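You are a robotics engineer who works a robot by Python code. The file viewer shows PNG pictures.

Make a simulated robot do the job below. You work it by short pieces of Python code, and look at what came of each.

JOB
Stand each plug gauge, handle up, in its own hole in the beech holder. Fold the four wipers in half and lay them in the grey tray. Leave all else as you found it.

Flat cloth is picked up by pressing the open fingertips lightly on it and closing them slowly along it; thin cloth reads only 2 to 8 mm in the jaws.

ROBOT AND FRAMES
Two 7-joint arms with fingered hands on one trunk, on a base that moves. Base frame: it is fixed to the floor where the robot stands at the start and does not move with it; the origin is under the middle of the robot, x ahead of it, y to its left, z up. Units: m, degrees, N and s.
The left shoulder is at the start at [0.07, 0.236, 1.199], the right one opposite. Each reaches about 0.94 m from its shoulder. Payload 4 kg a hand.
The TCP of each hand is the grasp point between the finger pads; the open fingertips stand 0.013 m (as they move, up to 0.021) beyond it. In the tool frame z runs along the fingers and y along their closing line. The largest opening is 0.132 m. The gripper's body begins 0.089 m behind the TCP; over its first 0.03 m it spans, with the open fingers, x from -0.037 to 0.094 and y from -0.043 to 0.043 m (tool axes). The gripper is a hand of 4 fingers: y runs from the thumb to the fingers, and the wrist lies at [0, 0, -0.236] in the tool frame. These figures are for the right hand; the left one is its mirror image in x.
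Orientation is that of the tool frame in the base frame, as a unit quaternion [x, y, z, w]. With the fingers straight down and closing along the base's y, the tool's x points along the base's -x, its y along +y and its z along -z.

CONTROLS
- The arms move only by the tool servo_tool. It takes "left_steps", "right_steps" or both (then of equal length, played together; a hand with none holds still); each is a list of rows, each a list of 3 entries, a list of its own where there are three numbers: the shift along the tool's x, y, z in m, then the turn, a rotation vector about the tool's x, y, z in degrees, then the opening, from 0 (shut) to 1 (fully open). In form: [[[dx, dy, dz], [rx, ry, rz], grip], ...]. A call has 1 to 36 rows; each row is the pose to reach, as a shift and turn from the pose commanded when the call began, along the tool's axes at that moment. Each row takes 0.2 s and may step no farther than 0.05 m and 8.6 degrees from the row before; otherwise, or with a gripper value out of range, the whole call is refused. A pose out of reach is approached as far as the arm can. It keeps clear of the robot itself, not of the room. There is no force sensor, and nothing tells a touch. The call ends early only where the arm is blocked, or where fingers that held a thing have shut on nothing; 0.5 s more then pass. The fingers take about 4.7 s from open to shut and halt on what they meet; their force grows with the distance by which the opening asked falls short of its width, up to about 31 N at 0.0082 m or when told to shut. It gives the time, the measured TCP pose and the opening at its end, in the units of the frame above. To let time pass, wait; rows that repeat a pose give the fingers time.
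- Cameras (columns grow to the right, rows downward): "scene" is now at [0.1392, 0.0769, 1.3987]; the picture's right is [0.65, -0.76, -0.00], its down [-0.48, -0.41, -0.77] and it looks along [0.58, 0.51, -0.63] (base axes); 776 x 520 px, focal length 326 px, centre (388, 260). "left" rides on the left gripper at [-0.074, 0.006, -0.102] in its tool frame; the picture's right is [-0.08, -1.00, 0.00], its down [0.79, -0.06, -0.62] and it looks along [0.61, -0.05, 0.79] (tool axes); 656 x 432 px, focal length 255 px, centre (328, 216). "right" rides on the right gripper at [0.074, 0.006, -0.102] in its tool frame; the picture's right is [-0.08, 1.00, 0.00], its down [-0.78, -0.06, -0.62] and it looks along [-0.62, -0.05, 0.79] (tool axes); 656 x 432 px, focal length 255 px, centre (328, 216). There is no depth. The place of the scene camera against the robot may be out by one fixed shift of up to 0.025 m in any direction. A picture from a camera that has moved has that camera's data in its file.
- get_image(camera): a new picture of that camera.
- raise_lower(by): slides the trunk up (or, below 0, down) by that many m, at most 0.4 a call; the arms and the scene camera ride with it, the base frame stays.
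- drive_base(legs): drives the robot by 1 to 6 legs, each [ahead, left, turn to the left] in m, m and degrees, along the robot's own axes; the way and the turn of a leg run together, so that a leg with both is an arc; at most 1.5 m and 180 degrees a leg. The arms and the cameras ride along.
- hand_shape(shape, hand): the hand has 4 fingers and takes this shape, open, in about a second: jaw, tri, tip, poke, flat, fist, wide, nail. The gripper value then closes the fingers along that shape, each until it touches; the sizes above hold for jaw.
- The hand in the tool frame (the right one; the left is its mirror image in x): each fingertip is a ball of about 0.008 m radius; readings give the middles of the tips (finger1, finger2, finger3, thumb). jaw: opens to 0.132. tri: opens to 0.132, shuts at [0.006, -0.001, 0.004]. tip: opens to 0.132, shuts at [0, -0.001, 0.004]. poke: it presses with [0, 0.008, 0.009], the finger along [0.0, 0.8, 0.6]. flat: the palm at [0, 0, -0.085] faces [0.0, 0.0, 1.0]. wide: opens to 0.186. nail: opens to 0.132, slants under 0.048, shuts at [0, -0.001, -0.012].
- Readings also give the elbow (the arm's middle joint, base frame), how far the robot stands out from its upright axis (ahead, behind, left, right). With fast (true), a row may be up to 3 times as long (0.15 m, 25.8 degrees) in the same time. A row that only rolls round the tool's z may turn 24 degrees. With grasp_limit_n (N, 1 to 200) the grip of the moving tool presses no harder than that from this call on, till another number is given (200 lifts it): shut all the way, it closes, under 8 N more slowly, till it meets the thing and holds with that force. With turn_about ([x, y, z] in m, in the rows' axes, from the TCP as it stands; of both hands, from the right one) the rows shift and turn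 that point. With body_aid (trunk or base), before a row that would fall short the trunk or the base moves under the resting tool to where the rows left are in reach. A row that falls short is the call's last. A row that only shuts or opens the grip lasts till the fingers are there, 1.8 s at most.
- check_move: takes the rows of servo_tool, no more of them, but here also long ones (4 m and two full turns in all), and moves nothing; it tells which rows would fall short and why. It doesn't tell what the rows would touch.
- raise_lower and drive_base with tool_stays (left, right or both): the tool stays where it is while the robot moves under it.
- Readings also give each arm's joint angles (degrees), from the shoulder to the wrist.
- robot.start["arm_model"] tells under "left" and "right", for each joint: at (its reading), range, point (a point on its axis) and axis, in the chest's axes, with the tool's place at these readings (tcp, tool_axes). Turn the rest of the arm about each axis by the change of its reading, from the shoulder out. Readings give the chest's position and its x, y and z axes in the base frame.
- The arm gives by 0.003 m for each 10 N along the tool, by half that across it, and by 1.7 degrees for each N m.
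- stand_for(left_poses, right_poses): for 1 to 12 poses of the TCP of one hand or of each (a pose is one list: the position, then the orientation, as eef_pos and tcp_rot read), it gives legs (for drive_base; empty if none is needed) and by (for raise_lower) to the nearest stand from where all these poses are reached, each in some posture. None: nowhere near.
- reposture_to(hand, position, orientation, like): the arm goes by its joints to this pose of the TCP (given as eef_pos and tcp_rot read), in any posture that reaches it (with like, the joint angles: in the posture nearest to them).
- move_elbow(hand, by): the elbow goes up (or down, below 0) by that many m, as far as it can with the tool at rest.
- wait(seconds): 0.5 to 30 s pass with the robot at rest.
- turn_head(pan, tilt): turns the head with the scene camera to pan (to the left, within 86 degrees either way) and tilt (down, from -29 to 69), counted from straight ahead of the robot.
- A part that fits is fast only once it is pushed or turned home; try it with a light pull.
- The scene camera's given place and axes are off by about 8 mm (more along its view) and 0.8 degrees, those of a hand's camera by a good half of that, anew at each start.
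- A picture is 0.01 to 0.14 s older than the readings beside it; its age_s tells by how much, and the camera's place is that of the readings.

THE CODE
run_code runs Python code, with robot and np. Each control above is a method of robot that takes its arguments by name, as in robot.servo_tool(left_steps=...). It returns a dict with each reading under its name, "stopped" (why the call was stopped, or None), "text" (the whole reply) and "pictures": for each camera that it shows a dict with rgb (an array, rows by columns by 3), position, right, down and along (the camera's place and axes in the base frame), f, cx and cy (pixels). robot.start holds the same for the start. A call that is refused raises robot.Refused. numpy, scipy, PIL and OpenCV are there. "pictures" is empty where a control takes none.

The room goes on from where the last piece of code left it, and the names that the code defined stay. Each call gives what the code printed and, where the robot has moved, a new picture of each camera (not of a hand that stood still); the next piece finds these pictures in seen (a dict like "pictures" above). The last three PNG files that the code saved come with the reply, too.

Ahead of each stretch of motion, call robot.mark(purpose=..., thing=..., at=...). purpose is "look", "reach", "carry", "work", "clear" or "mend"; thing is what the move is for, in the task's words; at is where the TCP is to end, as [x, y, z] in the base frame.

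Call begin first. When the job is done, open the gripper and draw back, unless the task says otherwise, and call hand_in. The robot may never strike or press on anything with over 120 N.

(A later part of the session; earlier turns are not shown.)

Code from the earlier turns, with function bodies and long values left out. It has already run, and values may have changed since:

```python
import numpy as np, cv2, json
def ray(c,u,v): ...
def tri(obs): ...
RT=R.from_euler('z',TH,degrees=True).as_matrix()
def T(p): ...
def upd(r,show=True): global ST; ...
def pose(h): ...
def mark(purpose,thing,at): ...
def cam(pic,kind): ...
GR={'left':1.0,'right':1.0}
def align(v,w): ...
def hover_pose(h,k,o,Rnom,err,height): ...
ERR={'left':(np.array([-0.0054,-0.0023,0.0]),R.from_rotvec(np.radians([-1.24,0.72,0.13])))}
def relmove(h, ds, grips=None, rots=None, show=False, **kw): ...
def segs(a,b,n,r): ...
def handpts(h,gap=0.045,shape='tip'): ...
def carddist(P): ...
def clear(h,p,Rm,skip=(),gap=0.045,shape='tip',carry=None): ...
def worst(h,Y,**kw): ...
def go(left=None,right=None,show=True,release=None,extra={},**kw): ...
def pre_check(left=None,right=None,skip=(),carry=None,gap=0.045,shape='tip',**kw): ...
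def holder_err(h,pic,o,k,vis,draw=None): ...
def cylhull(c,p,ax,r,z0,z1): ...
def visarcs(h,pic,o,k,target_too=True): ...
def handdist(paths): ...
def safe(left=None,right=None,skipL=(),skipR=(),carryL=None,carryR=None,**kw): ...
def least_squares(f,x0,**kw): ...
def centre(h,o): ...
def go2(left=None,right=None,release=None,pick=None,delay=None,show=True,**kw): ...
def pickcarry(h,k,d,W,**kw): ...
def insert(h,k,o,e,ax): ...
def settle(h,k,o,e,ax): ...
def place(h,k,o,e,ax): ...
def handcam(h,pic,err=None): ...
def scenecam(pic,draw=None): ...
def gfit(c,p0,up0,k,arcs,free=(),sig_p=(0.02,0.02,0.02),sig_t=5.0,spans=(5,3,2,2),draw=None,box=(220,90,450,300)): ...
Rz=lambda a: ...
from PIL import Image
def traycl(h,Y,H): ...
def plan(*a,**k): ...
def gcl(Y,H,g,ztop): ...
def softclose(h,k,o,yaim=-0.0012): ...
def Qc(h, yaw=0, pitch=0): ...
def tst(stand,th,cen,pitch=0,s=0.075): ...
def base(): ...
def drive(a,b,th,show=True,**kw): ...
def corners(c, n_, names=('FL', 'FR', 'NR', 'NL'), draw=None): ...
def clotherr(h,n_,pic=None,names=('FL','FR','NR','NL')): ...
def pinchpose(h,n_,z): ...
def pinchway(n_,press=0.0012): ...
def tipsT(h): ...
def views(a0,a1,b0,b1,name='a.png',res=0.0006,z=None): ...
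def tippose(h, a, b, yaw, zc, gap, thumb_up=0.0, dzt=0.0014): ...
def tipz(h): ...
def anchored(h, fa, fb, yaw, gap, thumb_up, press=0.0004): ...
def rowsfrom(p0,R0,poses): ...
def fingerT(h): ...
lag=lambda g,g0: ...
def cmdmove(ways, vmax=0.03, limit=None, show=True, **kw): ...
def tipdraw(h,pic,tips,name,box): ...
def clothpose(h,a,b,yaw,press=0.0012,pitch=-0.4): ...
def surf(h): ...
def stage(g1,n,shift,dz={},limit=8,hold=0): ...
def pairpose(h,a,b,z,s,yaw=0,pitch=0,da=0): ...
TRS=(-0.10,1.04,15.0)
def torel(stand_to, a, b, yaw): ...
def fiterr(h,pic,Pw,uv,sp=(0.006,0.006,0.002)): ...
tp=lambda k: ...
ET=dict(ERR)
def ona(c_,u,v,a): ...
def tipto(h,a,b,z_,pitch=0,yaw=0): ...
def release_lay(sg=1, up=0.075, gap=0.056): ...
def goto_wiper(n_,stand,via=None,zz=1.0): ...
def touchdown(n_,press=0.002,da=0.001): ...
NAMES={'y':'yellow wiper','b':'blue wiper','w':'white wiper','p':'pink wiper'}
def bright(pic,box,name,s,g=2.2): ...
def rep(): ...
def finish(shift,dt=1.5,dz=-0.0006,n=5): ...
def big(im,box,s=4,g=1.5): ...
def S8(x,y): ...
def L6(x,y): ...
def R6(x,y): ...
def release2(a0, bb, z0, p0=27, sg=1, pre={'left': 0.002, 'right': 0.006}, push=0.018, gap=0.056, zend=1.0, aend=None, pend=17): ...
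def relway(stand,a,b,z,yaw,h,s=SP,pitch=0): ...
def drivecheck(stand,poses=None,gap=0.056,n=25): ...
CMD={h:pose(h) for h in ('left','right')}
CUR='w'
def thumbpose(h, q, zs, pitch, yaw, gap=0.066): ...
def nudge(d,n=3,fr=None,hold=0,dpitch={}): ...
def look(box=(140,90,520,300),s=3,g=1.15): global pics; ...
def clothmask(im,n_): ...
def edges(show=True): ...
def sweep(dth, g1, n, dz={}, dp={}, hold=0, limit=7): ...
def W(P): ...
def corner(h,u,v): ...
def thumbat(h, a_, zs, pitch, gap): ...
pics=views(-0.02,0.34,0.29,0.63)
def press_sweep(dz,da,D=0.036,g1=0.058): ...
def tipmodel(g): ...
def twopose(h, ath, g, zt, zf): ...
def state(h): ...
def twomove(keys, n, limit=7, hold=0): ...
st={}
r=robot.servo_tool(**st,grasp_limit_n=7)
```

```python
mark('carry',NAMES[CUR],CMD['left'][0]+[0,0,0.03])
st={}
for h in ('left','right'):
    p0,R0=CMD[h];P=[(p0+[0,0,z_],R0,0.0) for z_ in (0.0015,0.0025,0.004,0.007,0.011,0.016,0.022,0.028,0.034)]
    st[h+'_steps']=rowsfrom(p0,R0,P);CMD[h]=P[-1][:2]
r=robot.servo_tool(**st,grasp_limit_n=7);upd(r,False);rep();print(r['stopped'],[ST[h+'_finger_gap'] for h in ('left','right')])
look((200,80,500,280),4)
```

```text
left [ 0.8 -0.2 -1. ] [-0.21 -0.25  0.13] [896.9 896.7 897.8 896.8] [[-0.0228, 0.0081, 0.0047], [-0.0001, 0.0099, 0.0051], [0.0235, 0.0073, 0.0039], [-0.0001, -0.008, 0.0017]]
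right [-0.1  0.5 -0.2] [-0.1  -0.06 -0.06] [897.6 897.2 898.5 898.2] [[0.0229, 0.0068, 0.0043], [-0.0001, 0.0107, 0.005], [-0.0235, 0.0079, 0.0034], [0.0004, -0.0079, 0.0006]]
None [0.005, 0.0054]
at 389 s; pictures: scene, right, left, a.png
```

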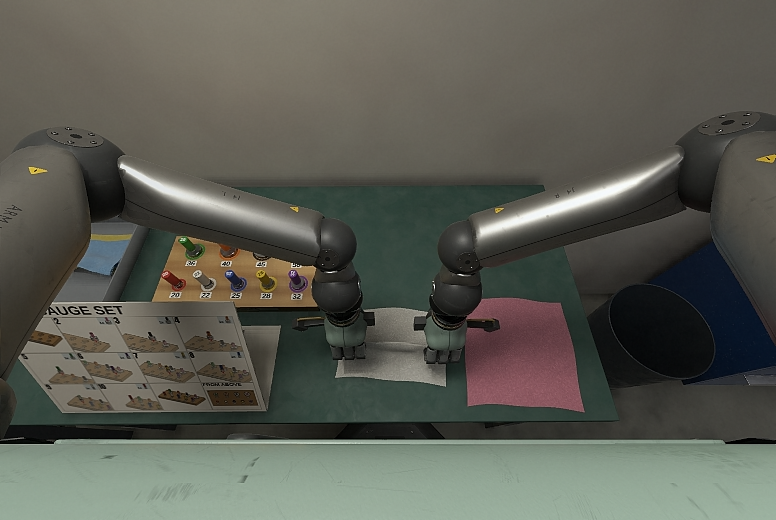

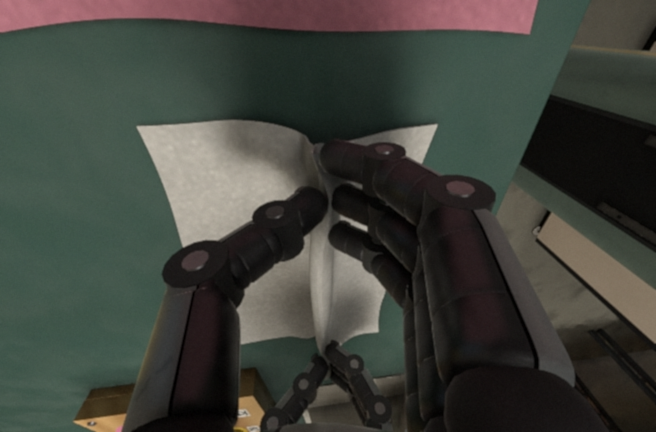

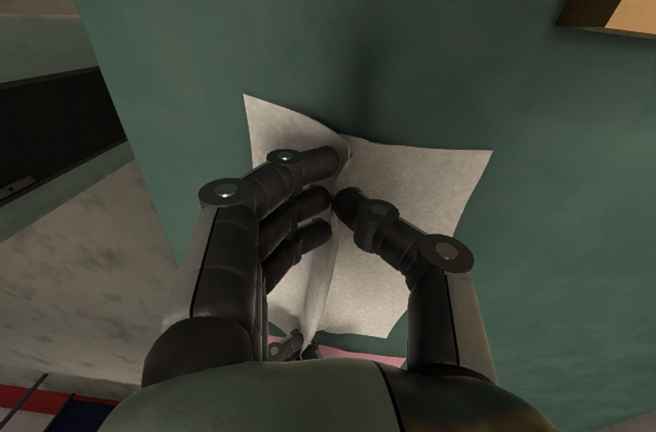

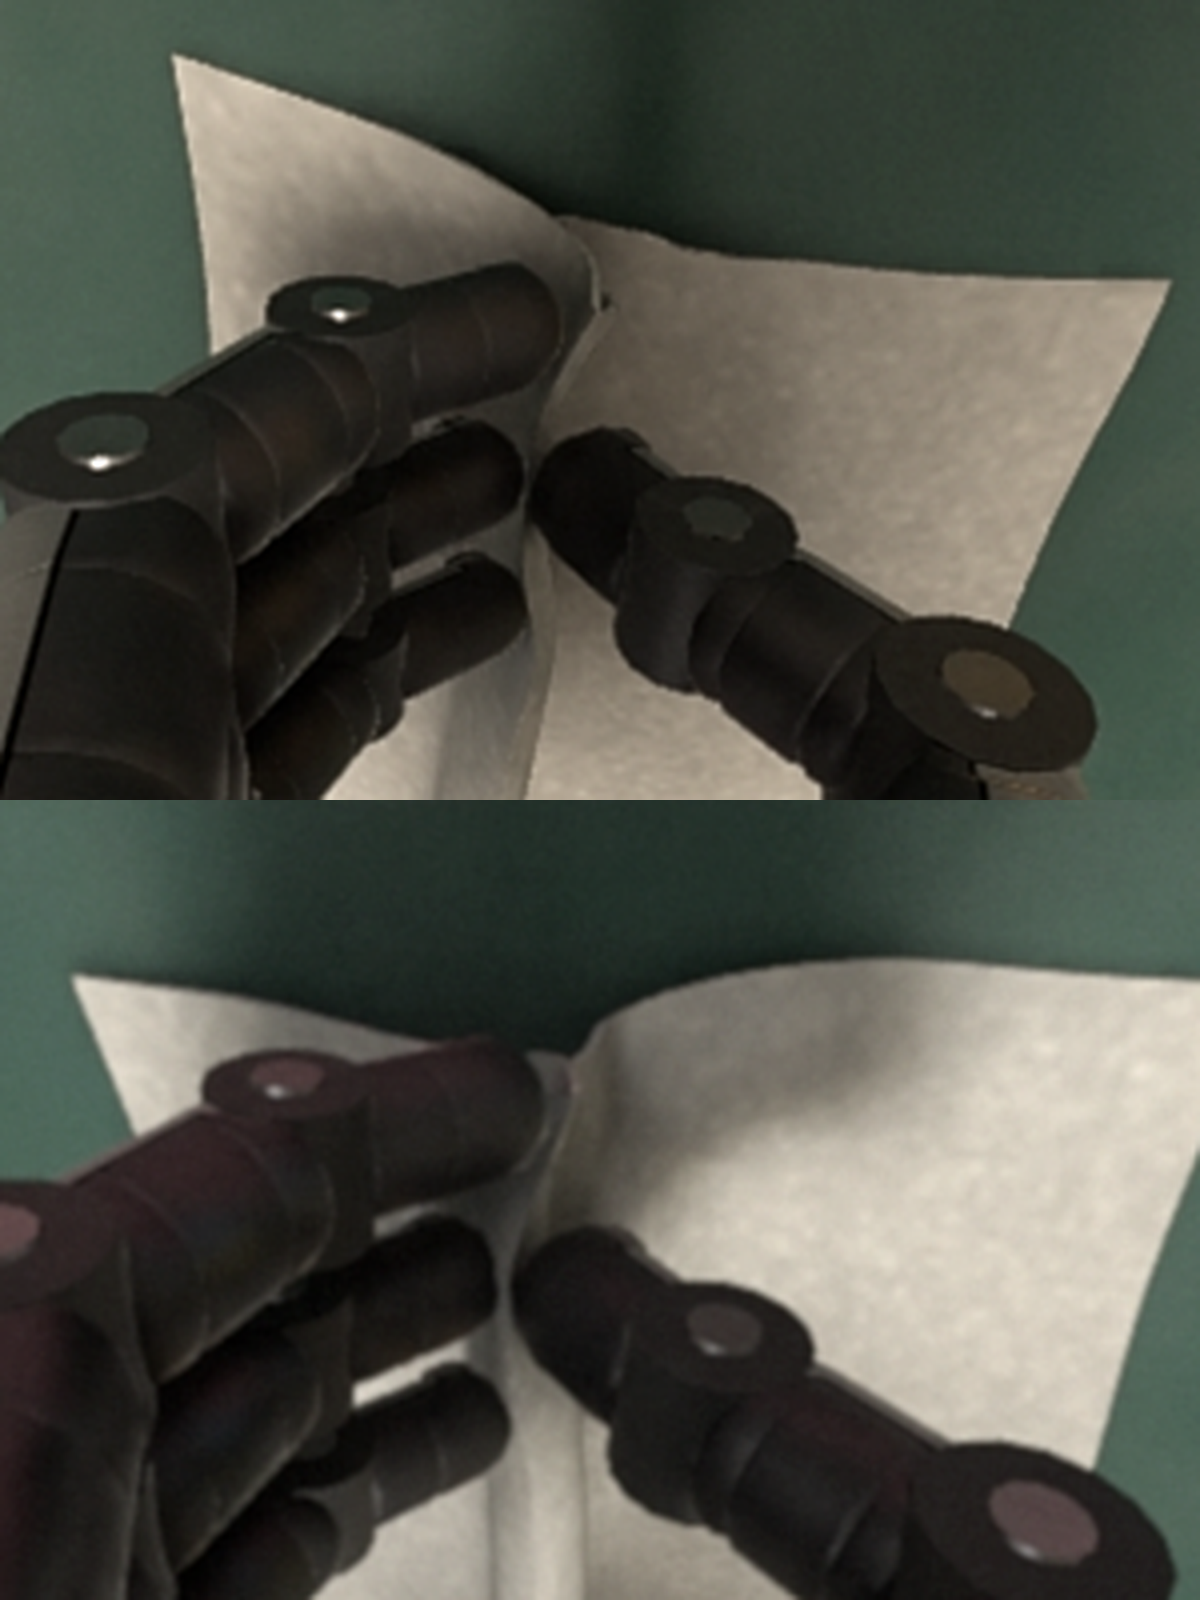

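```python
print(corner('left',243,93),corner('left',493,150),corner('right',437,124),corner('right',136,126))
cl=handcam('left',pics['left']);cr=handcam('right',pics['right'])
for h in ('left','right'): print(h,[W(p) for p in fingerT(h)])
sc_=robot.get_image(camera='scene')['pictures']['scene']
Image.fromarray(big(sc_['rgb'],(320,290,480,400),8,1.4)).save('b.png')
Image.fromarray(np.hstack([big(pics['left']['rgb'],(250,260,410,400),5,1.3),big(pics['right']['rgb'],(240,260,400,400),5,1.3)])).save('a.png')
```

```text
[-78.8 131.8   1. ] [ 74.9 114.8   1. ] [-102.8 -108.6    1. ] [  63.1 -125.3    1. ]
left [array([-26. , 114.6,  43.3]), array([-27.8,  91.9,  43.1]), array([-25. ,  68.3,  44.2]), array([-9.6, 91.9, 44.8])]
right [array([ -37.6, -114.4,   42.7]), array([-41.5, -91.4,  42.3]), array([-38.5, -68. ,  43.6]), array([-22.5, -92. ,  44.9])]
at 390 s; pictures: b.png, a.png
```

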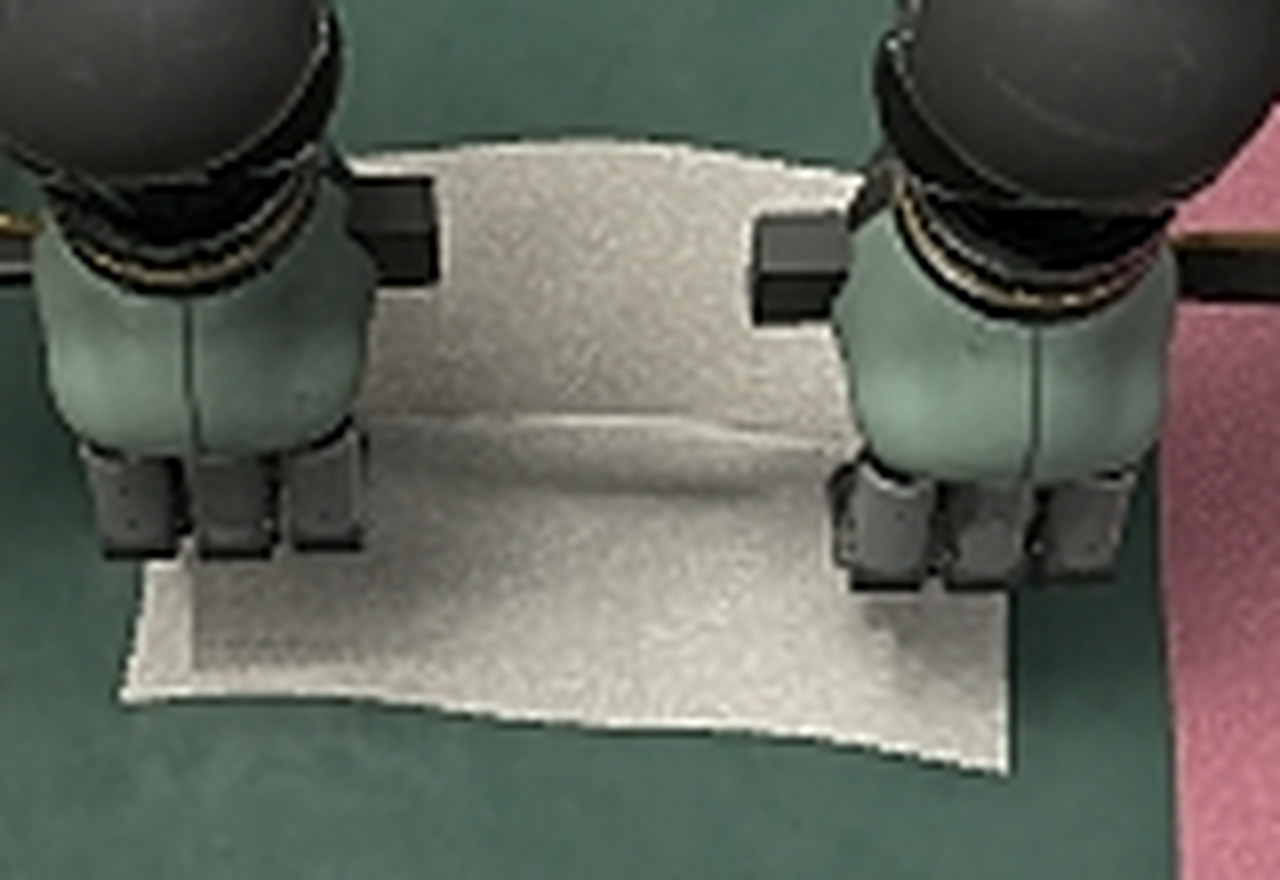

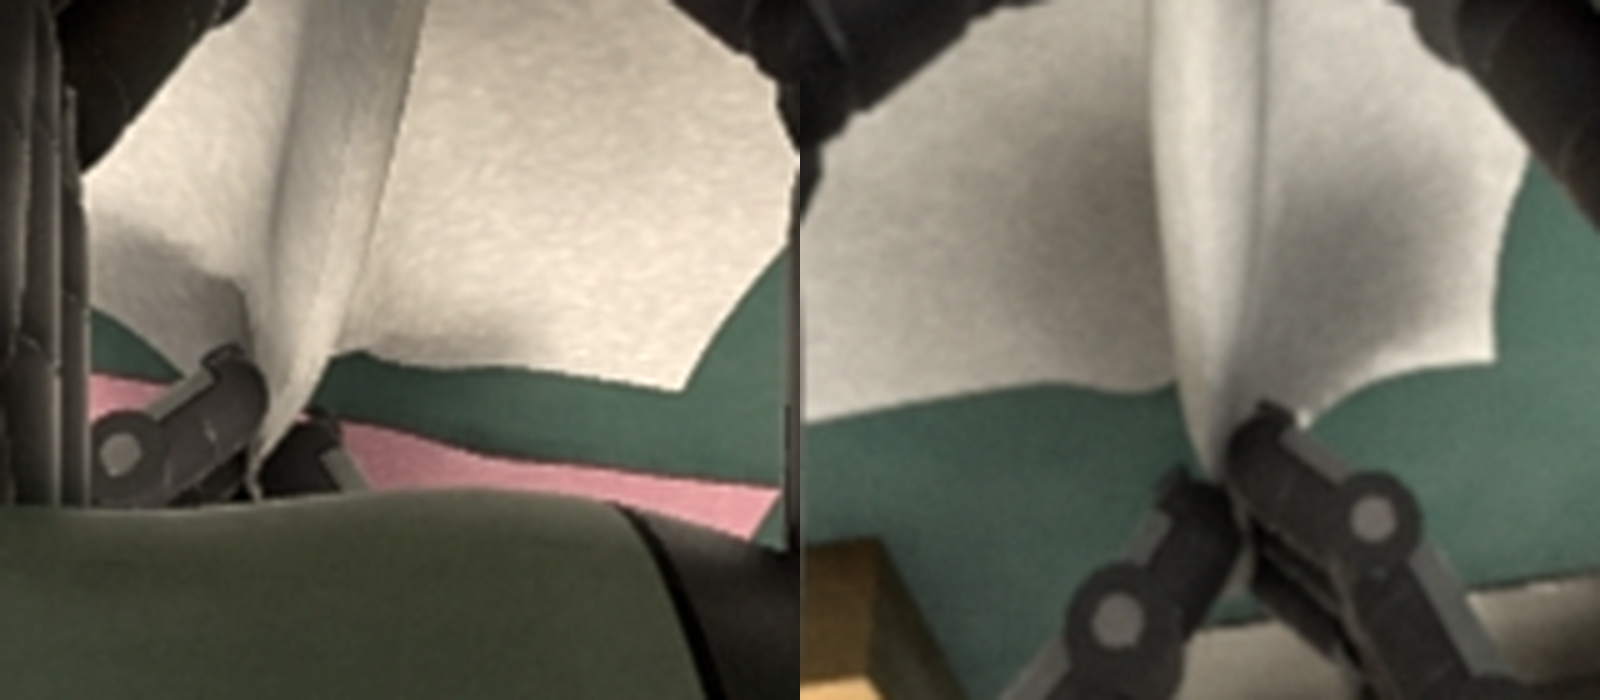

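```python
for h in CMD: print(h,(pose(h)[0]+ERR[h][0]).round(4))
pc=(pose('left')[0]+ERR['left'][0]+pose('right')[0]+ERR['right'][0])/2
ways={h:[(CMD[h][0]+[0.002,-sg*0.001,0.04],CMD[h][1],0.0,0.009),(CMD[h][0]+[0.008,-sg*0.002,0.085],CMD[h][1],0.0,0.012),(*pairpose(h,0.19,pc[1],1.035,0.090,-1.5),0.0,0.015)] for h,sg in (('left',1),('right',-1))}
print(safe(**ways))
mark('carry',NAMES[CUR],ways['left'][-1][0])
cmdmove(ways,limit=7)
pics={k:robot.get_image(camera=k)['pictures'][k] for k in ('scene','left','right')}
Image.fromarray(np.hstack([big(pics['left']['rgb'],(260,50,410,380),3,1.3),big(pics['right']['rgb'],(250,50,400,380),3,1.3)])).save('a.png')
Image.fromarray(big(pics['scene']['rgb'],(310,290,480,410),8,1.4)).save('b.png')
```

```text
left [0.1533 0.551  0.9091]
right [0.1442 0.3674 0.9081]
rows 14 every row is in reach {'left': {}, 'right': {}} hands 91.0
True
t 393.5 stopped None base [-0.1791  0.4705] -0.41 chest z 1.4473
  left [0.1979 0.5511 1.0337] yaw,tilts [-91.6  -1.3   0.5] gap 0.0 elbow [0.226 0.809 1.446] [91.7, 22.4, -112.3, 122.6, -71.5, -11.5, 7.0]
  right [0.188  0.3655 1.035 ] yaw,tilts [88.2  0.9  0.6] gap 0.0054 elbow [0.211 0.098 1.442] [91.1, 27.6, -111.8, 124.7, -71.2, -10.4, 6.5]
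at 394 s; pictures: scene, right, left, a.png, b.png
```

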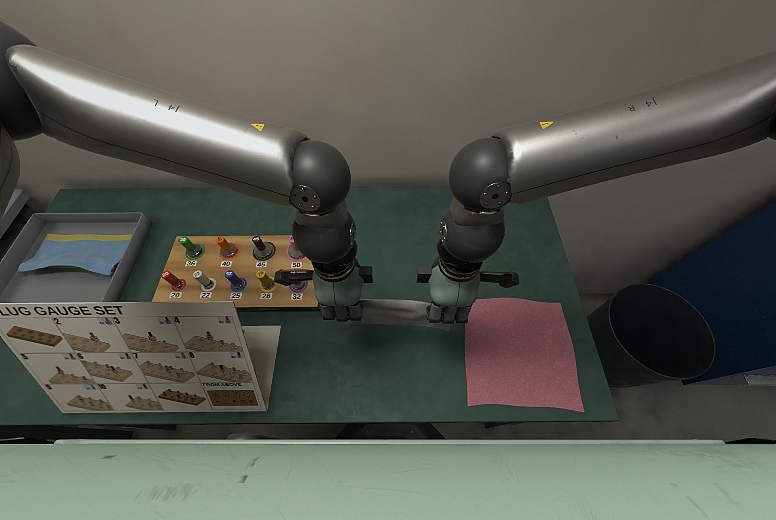

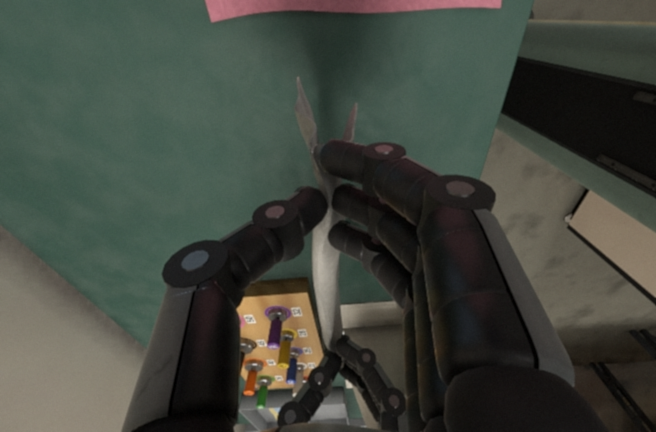

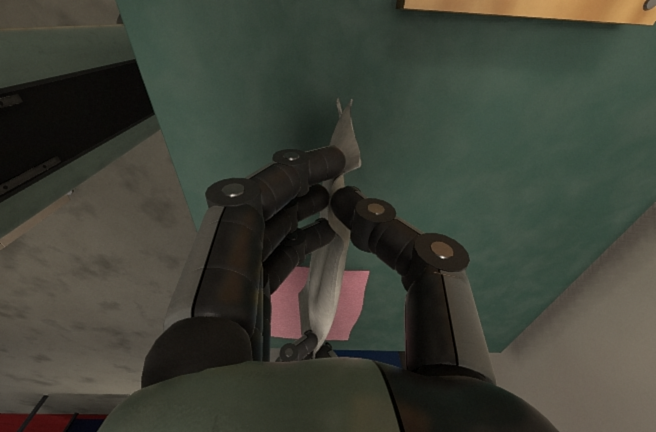

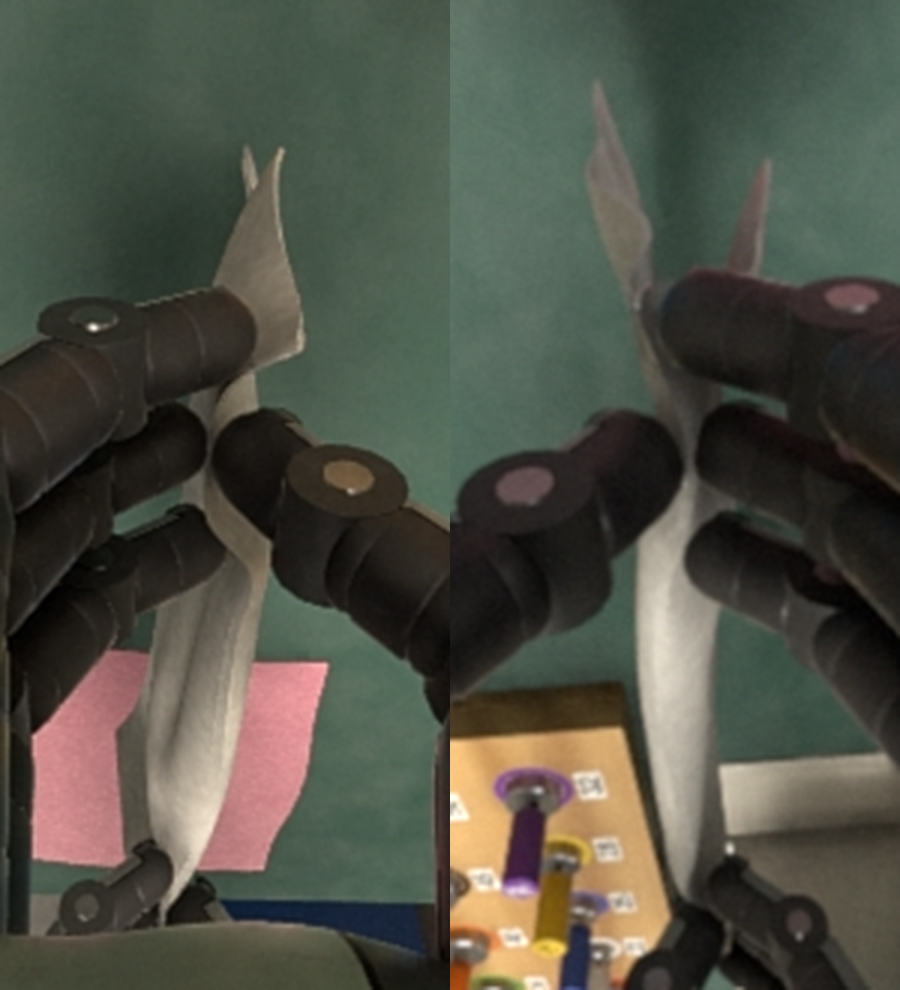

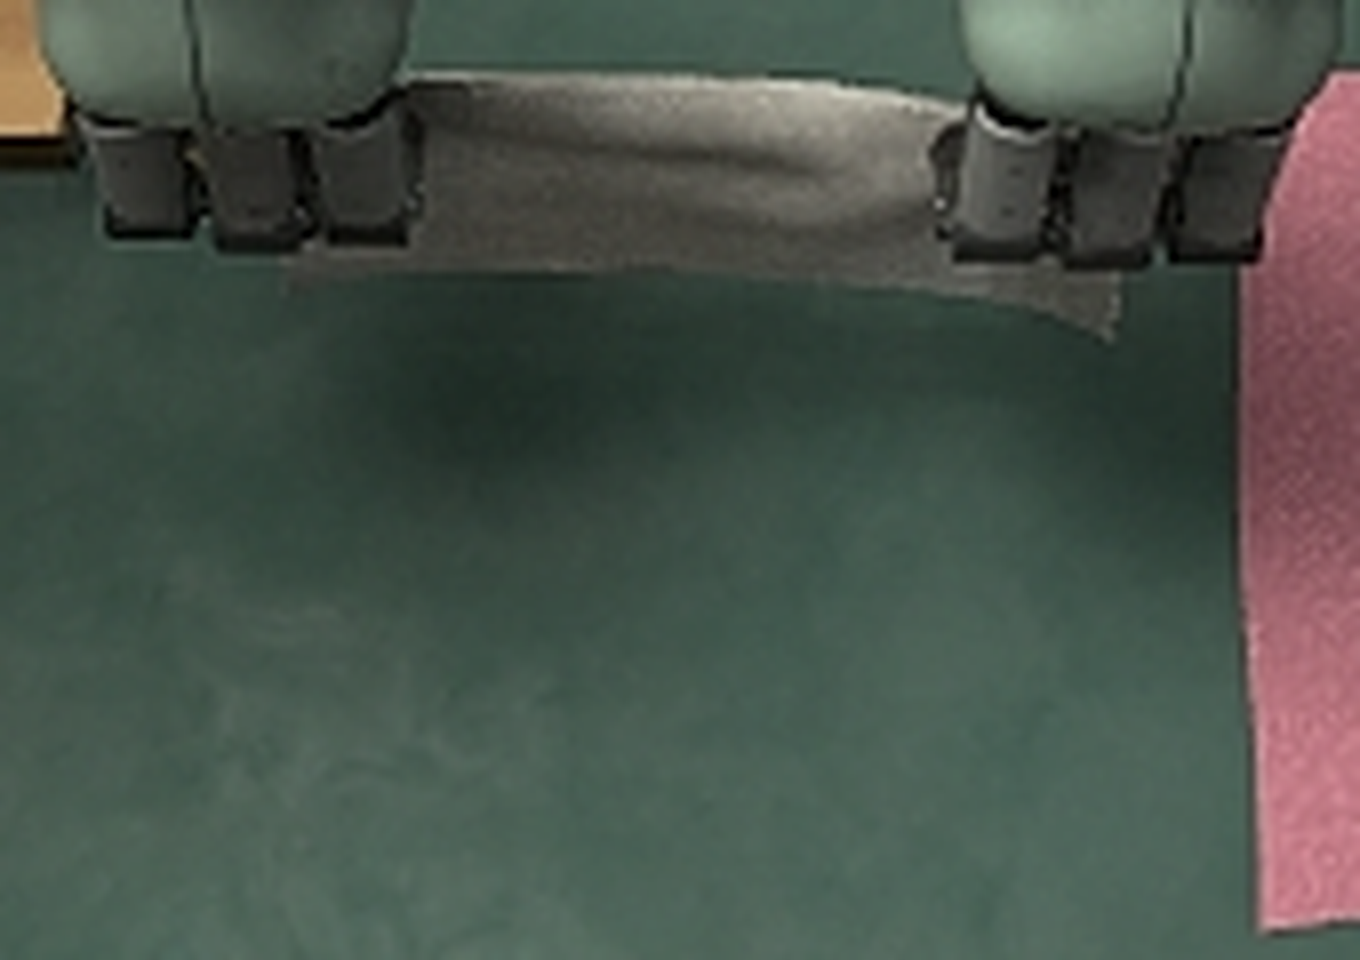

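```python
cs=cam(pics['scene'],'scene');cl=handcam('left',pics['left']);cr=handcam('right',pics['right'])
for nm,obs in (('NL?',[(cs,345,326),(cl,338,98.3)]),('NL?',[(cs,345,326),(cl,352,99)]),('NR',[(cs,448.7,332.3),(cr,355.4,102.3)])):
    P,e=tri(obs);print(nm,T(P).round(4),e)
for h in ('left','right'): print(h,fingerT(h).round(4))
def onb(c_,u,v,b_):
    d=ray(c_,u,v)@RT;p=T(c_['position']);return (p+d*(b_-p[1])/d[1]).round(4)
for b_ in (0.565,0.57,0.575,0.58): print(onb(cl,352,99,b_))
for b_ in (0.335,0.34,0.345): print(onb(cr,298.7,76.4,b_))
Image.fromarray(np.hstack([big(pics['left']['rgb'],(310,85,380,185),10,1.6),big(pics['right']['rgb'],(285,65,375,165),10,1.6)])).save('a.png')
```

```text
NL? [0.1973 0.5694 0.8879] [array([ 0.3, -0.3]), array([-0.7, -0.7])]
NL? [0.2073 0.5689 0.8728] [array([ 1.5, -2.4]), array([-5.1, -4.2])]
NR [0.1632 0.3476 0.9441] [array([-0.2, -0.2]), array([ 0.6, -0.7])]
left [[0.19   0.5726 1.0301]
 [0.1825 0.5497 1.0279]
 [0.1878 0.5276 1.0302]
 [0.1999 0.5498 1.0317]]
right [[0.1806 0.3475 1.0298]
 [0.1784 0.3703 1.0288]
 [0.1807 0.3939 1.0308]
 [0.1959 0.3696 1.0334]]
[0.2129 0.565  0.8714]
[0.2107 0.57   0.8928]
[0.2085 0.575  0.9141]
[0.2063 0.58   0.9355]
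[0.2051 0.335  0.8996]
[0.2085 0.34   0.8674]
[0.2119 0.345  0.8353]
at 394 s; pictures: a.png
```

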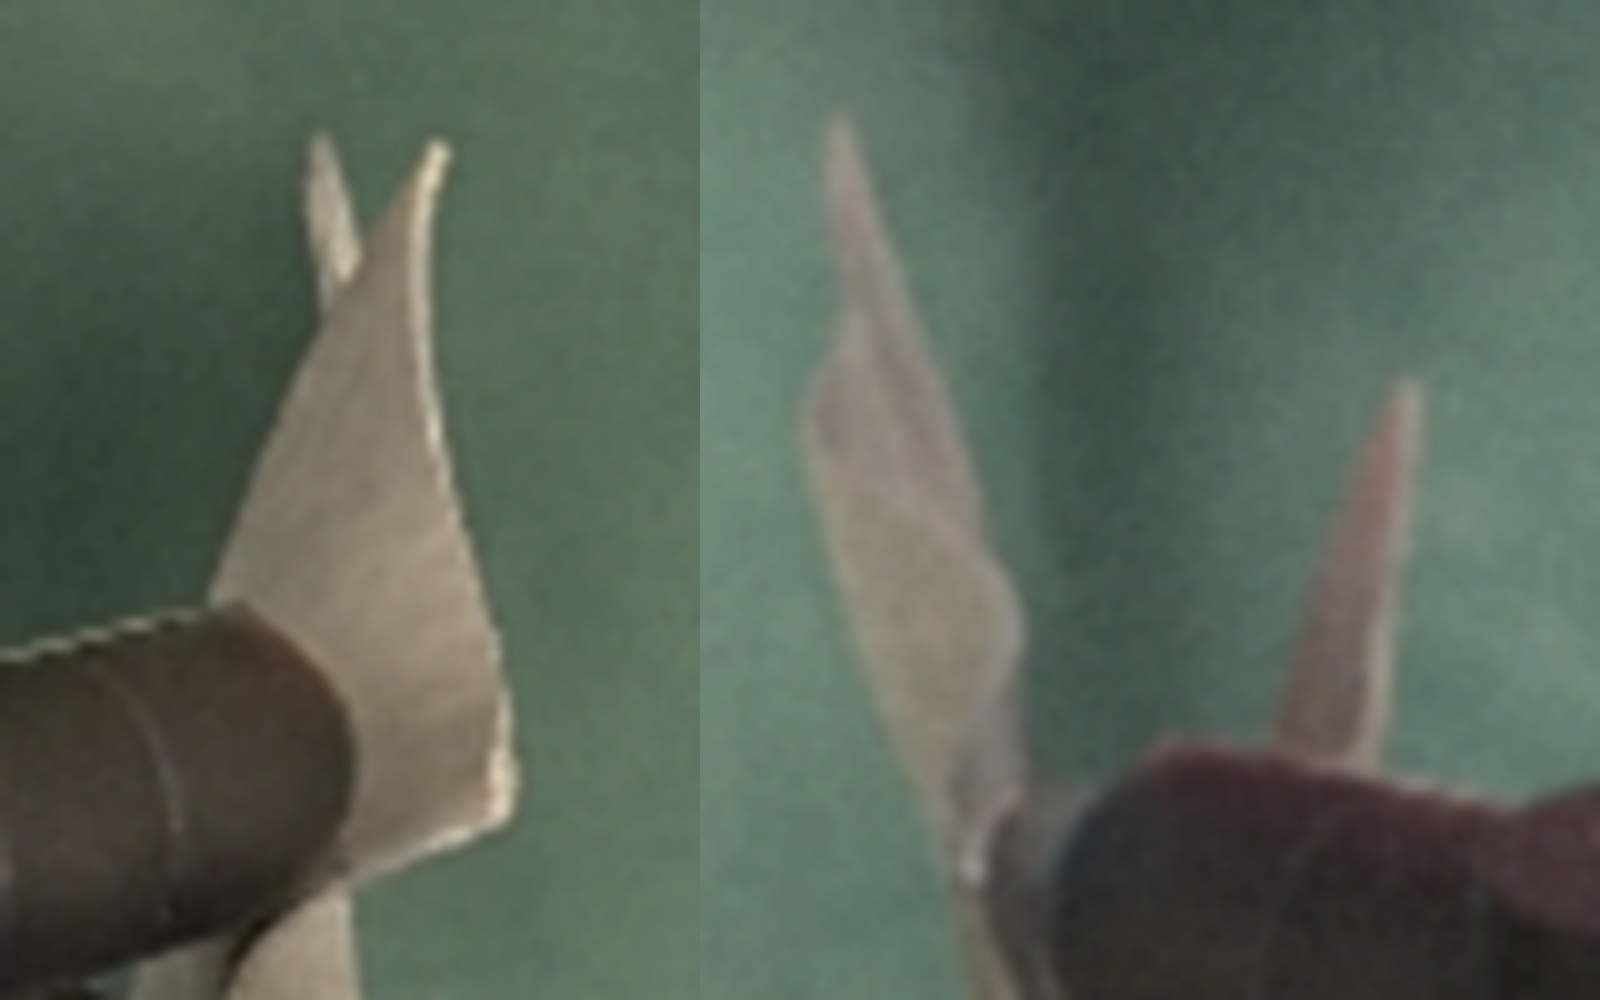

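```python
a1,b1,y1=torel(TRS,0.31,1.284,0);print(a1,b1,y1)
ways={h:[(*pairpose(h,0.24,0.475,1.095,0.090,-6),0.0,0.018),(*pairpose(h,a1,b1,1.112,0.090,y1),0.0,0.02)] for h in ('left','right')}
print(safe(**ways))
drivecheck(TRS,{h:ways[h][-1][:2] for h in ways},gap=0.005)
```

```text
0.28098505221518594 0.5967169225204583 -15.413194310990669
rows 13 every row is in reach {'left': {'card': 33}, 'right': {}} hands 88.0
True
{'left': {'card': 34}, 'right': {'card': 17}} base a max -0.1
at 394 s; pictures: scene
```

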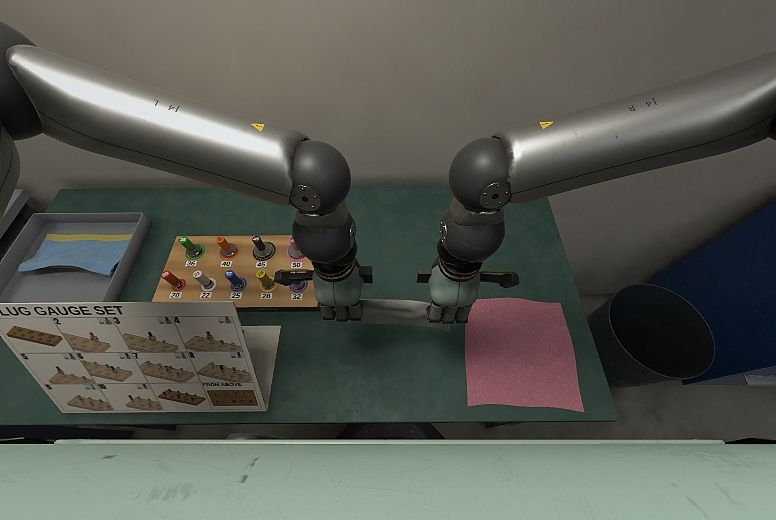

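```python
a1,b1,y1=torel(TRS,0.35,1.284,0)
ways={h:[(*pairpose(h,0.255,0.47,1.095,0.090,-6),0.0,0.018),(*pairpose(h,a1,b1,1.112,0.090,y1),0.0,0.02)] for h in ('left','right')}
assert safe(**ways)
drivecheck(TRS,{h:ways[h][-1][:2] for h in ways},gap=0.005)
mark('carry',NAMES[CUR],[0.35,1.374,1.112])
cmdmove(ways,limit=7)
pics={k:robot.get_image(camera=k)['pictures'][k] for k in ('scene','left','right')}
```

```text
rows 14 every row is in reach {'left': {}, 'right': {}} hands 89.0
{'left': {}, 'right': {'card': 55}} base a max -0.1
t 398.2 stopped None base [-0.1791  0.4705] -0.41 chest z 1.4468
  left [0.3489 0.6754 1.1099] yaw,tilts [-105.6   -1.2    0.9] gap 0.0 elbow [0.182 0.888 1.518] [106.6, 36.4, -117.7, 104.3, -70.1, 6.9, -39.1]
  right [0.2965 0.4958 1.1129] yaw,tilts [74.   0.4  0.2] gap 0.0054 elbow [0.232 0.229 1.513] [102.7, 5.6, -109.1, 96.6, -70.7, 10.7, 16.3]
at 399 s; pictures: scene, right, left
```

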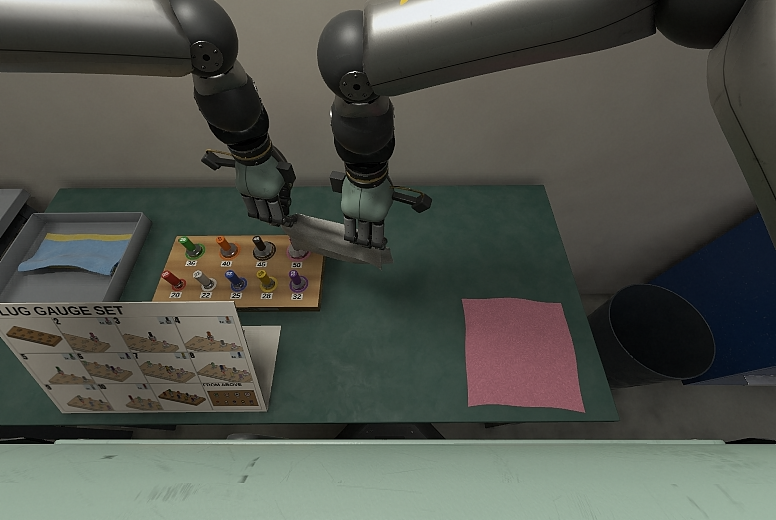

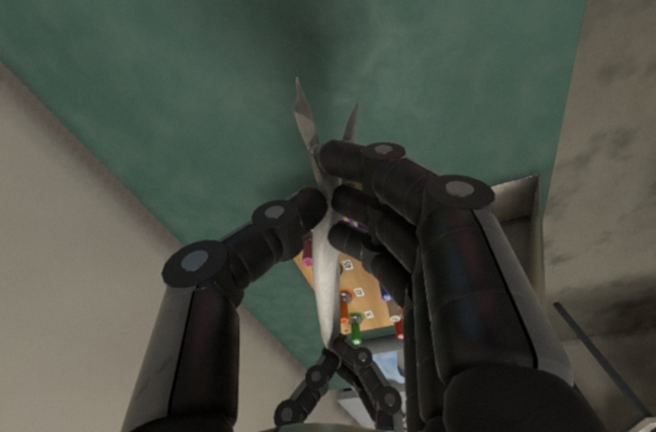

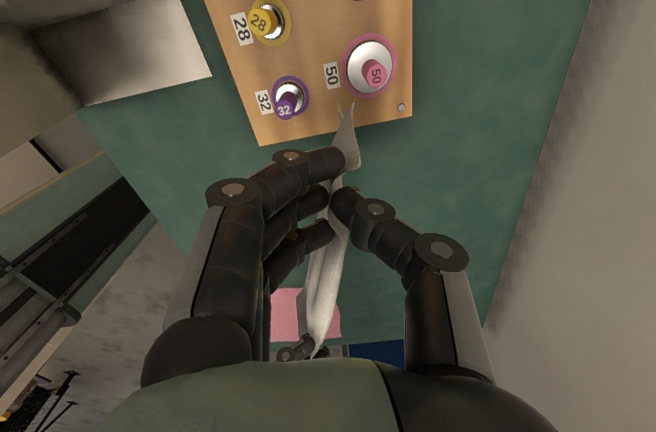

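```python
drive(*TRS)
CMD={h:pose(h) for h in ('left','right')}
EWN=dict(ERR);ERR.update(ET)
pics=views(0.18,0.56,1.1,1.46)
Image.fromarray(np.hstack([big(pics['left']['rgb'],(310,85,380,185),10,1.4),big(pics['right']['rgb'],(285,65,375,165),10,1.4)])).save('b.png')
Image.fromarray(big(pics['scene']['rgb'],(250,190,430,330),7,1.6)).save('c.png')
```

```text
t 402.8 stopped None base [-0.0988  1.0417] 14.69 chest z 1.4465
  left [0.3603 1.3804 1.1095] yaw,tilts [-90.7  -1.    0.7] gap 0.0 elbow [0.144 1.54  1.518] [106.6, 36.4, -117.5, 104.5, -69.9, 7.0, -39.0]
  right [0.3561 1.1928 1.1119] yaw,tilts [89.1  0.4 -0.2] gap 0.0054 elbow [0.364 0.914 1.513] [102.6, 5.9, -109.2, 97.0, -70.6, 10.5, 16.3]
at 404 s; pictures: scene, right, left, a.png, b.png, c.png
```

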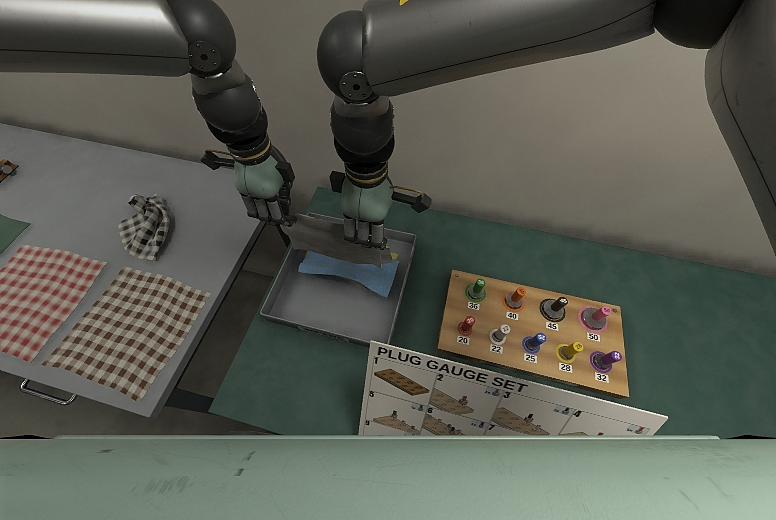

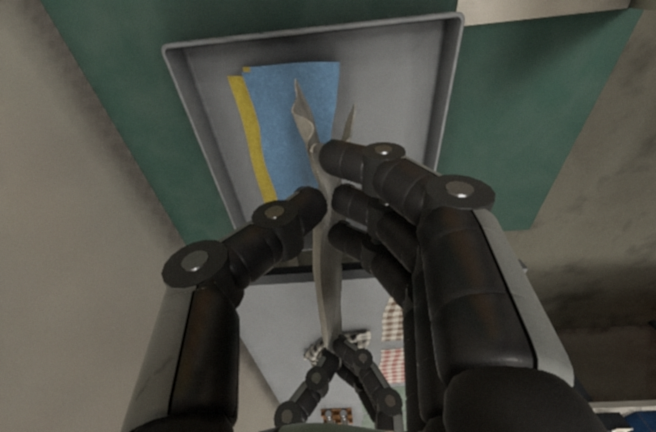

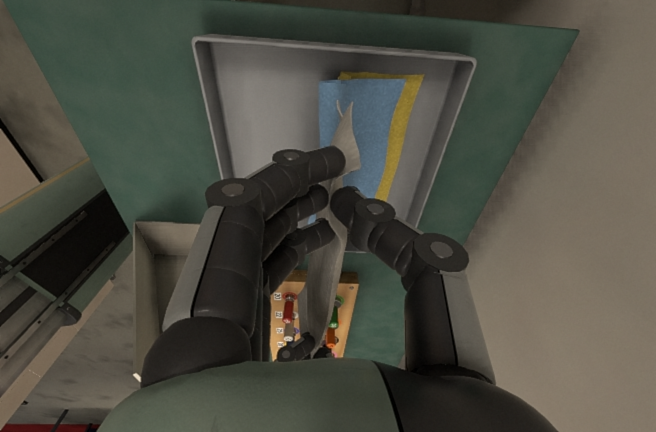

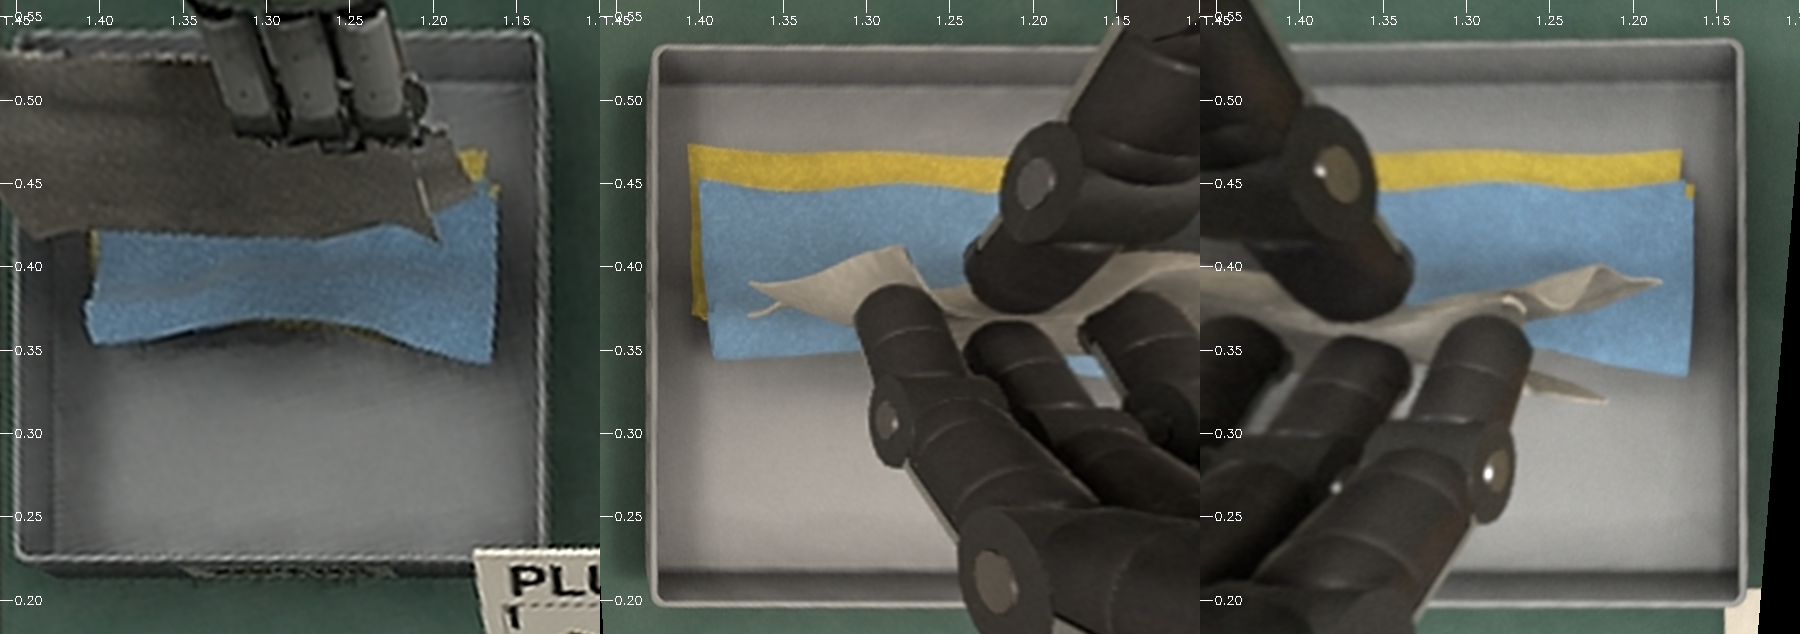

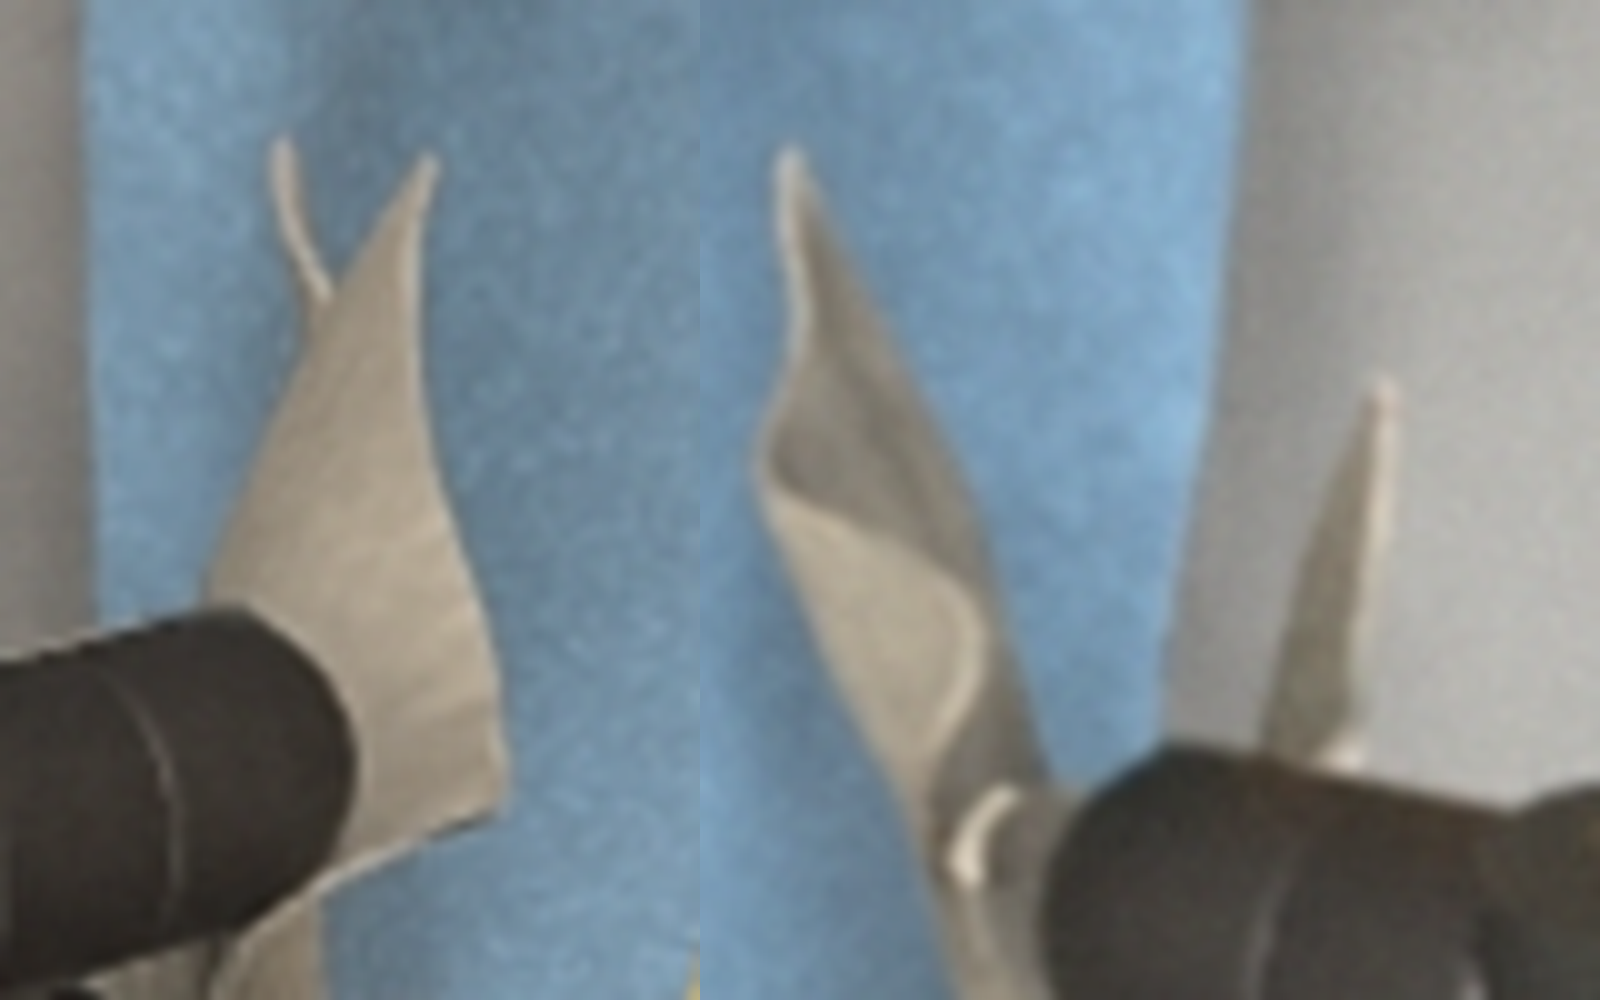

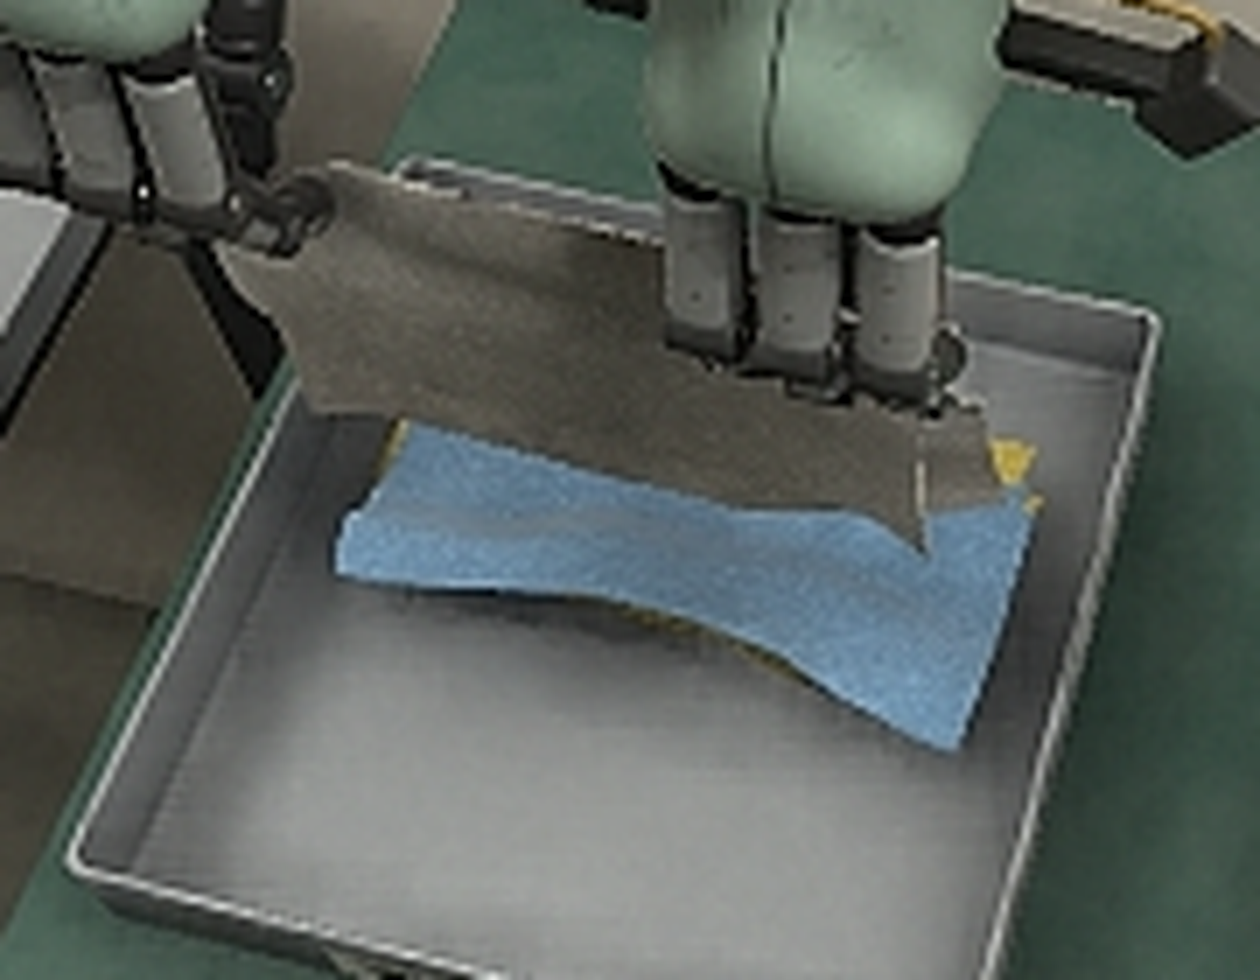

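```python
cs=cam(pics['scene'],'scene');cl=handcam('left',pics['left']);cr=handcam('right',pics['right'])
S7=lambda x,y:(250+x/7-0.5,190+y/7-0.5)
La=lambda x,y:(310+x/10-0.5,85+y/10-0.5)
Ra=lambda x,y:(285+(x-700)/10-0.5,65+y/10-0.5)
for nm,obs in (('FL',[(cs,*S7(315,413)),(cl,*La(282,135))]),('NL',[(cs,*S7(275,322)),(cl,*La(432,152))]),('NL2',[(cs,*S7(225,255)),(cl,*La(432,152))]),('NR',[(cs,*S7(930,558)),(cr,*Ra(1385,372))]),('FR',[(cs,*S7(1003,500)),(cr,*Ra(792,145))])):
    P,e=tri(obs);print(nm,T(P).round(4),e)
for h in ('left','right'): print(h,fingerT(h).round(4))
for nm,obs in (('blue L crease',[(cs,*S7(338,574)),(cl,319.5,81.5)]),('blue R crease',[(cs,*S7(958,750)),(cr,339,61.5)])):
    P,e=tri(obs);print(nm,T(P).round(4),e)
```

```text
FL [0.3668 1.3937 0.9587] [array([-0.4,  0.4]), array([1.1, 0.9])]
NL [0.3772 1.4016 0.9949] [array([-0.3,  0.3]), array([0.9, 0.7])]
NL2 [0.3752 1.4086 1.0297] [array([-0.9,  0.8]), array([3. , 2.5])]
NR [0.3337 1.1736 1.0229] [array([-1.4, -0.6]), array([ 0.3, -4.8])]
FR [0.3767 1.162  0.9877] [array([-1. , -0.3]), array([-0.4, -3.3])]
left [[0.3586 1.3976 1.1034]
 [0.3511 1.3746 1.1012]
 [0.3567 1.3526 1.1033]
 [0.3686 1.3748 1.1049]]
right [[0.3495 1.1794 1.1065]
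 [0.3469 1.2022 1.1051]
 [0.3488 1.2258 1.1065]
 [0.3645 1.2018 1.1096]]
blue L crease [0.3459 1.3948 0.8848] [array([ 0.2, -0.1]), array([-0.4, -0.3])]
blue R crease [0.3361 1.1654 0.8818] [array([-0.3, -0.1]), array([-0.1, -0.7])]
at 404 s; pictures: none, as the robot has not moved
```

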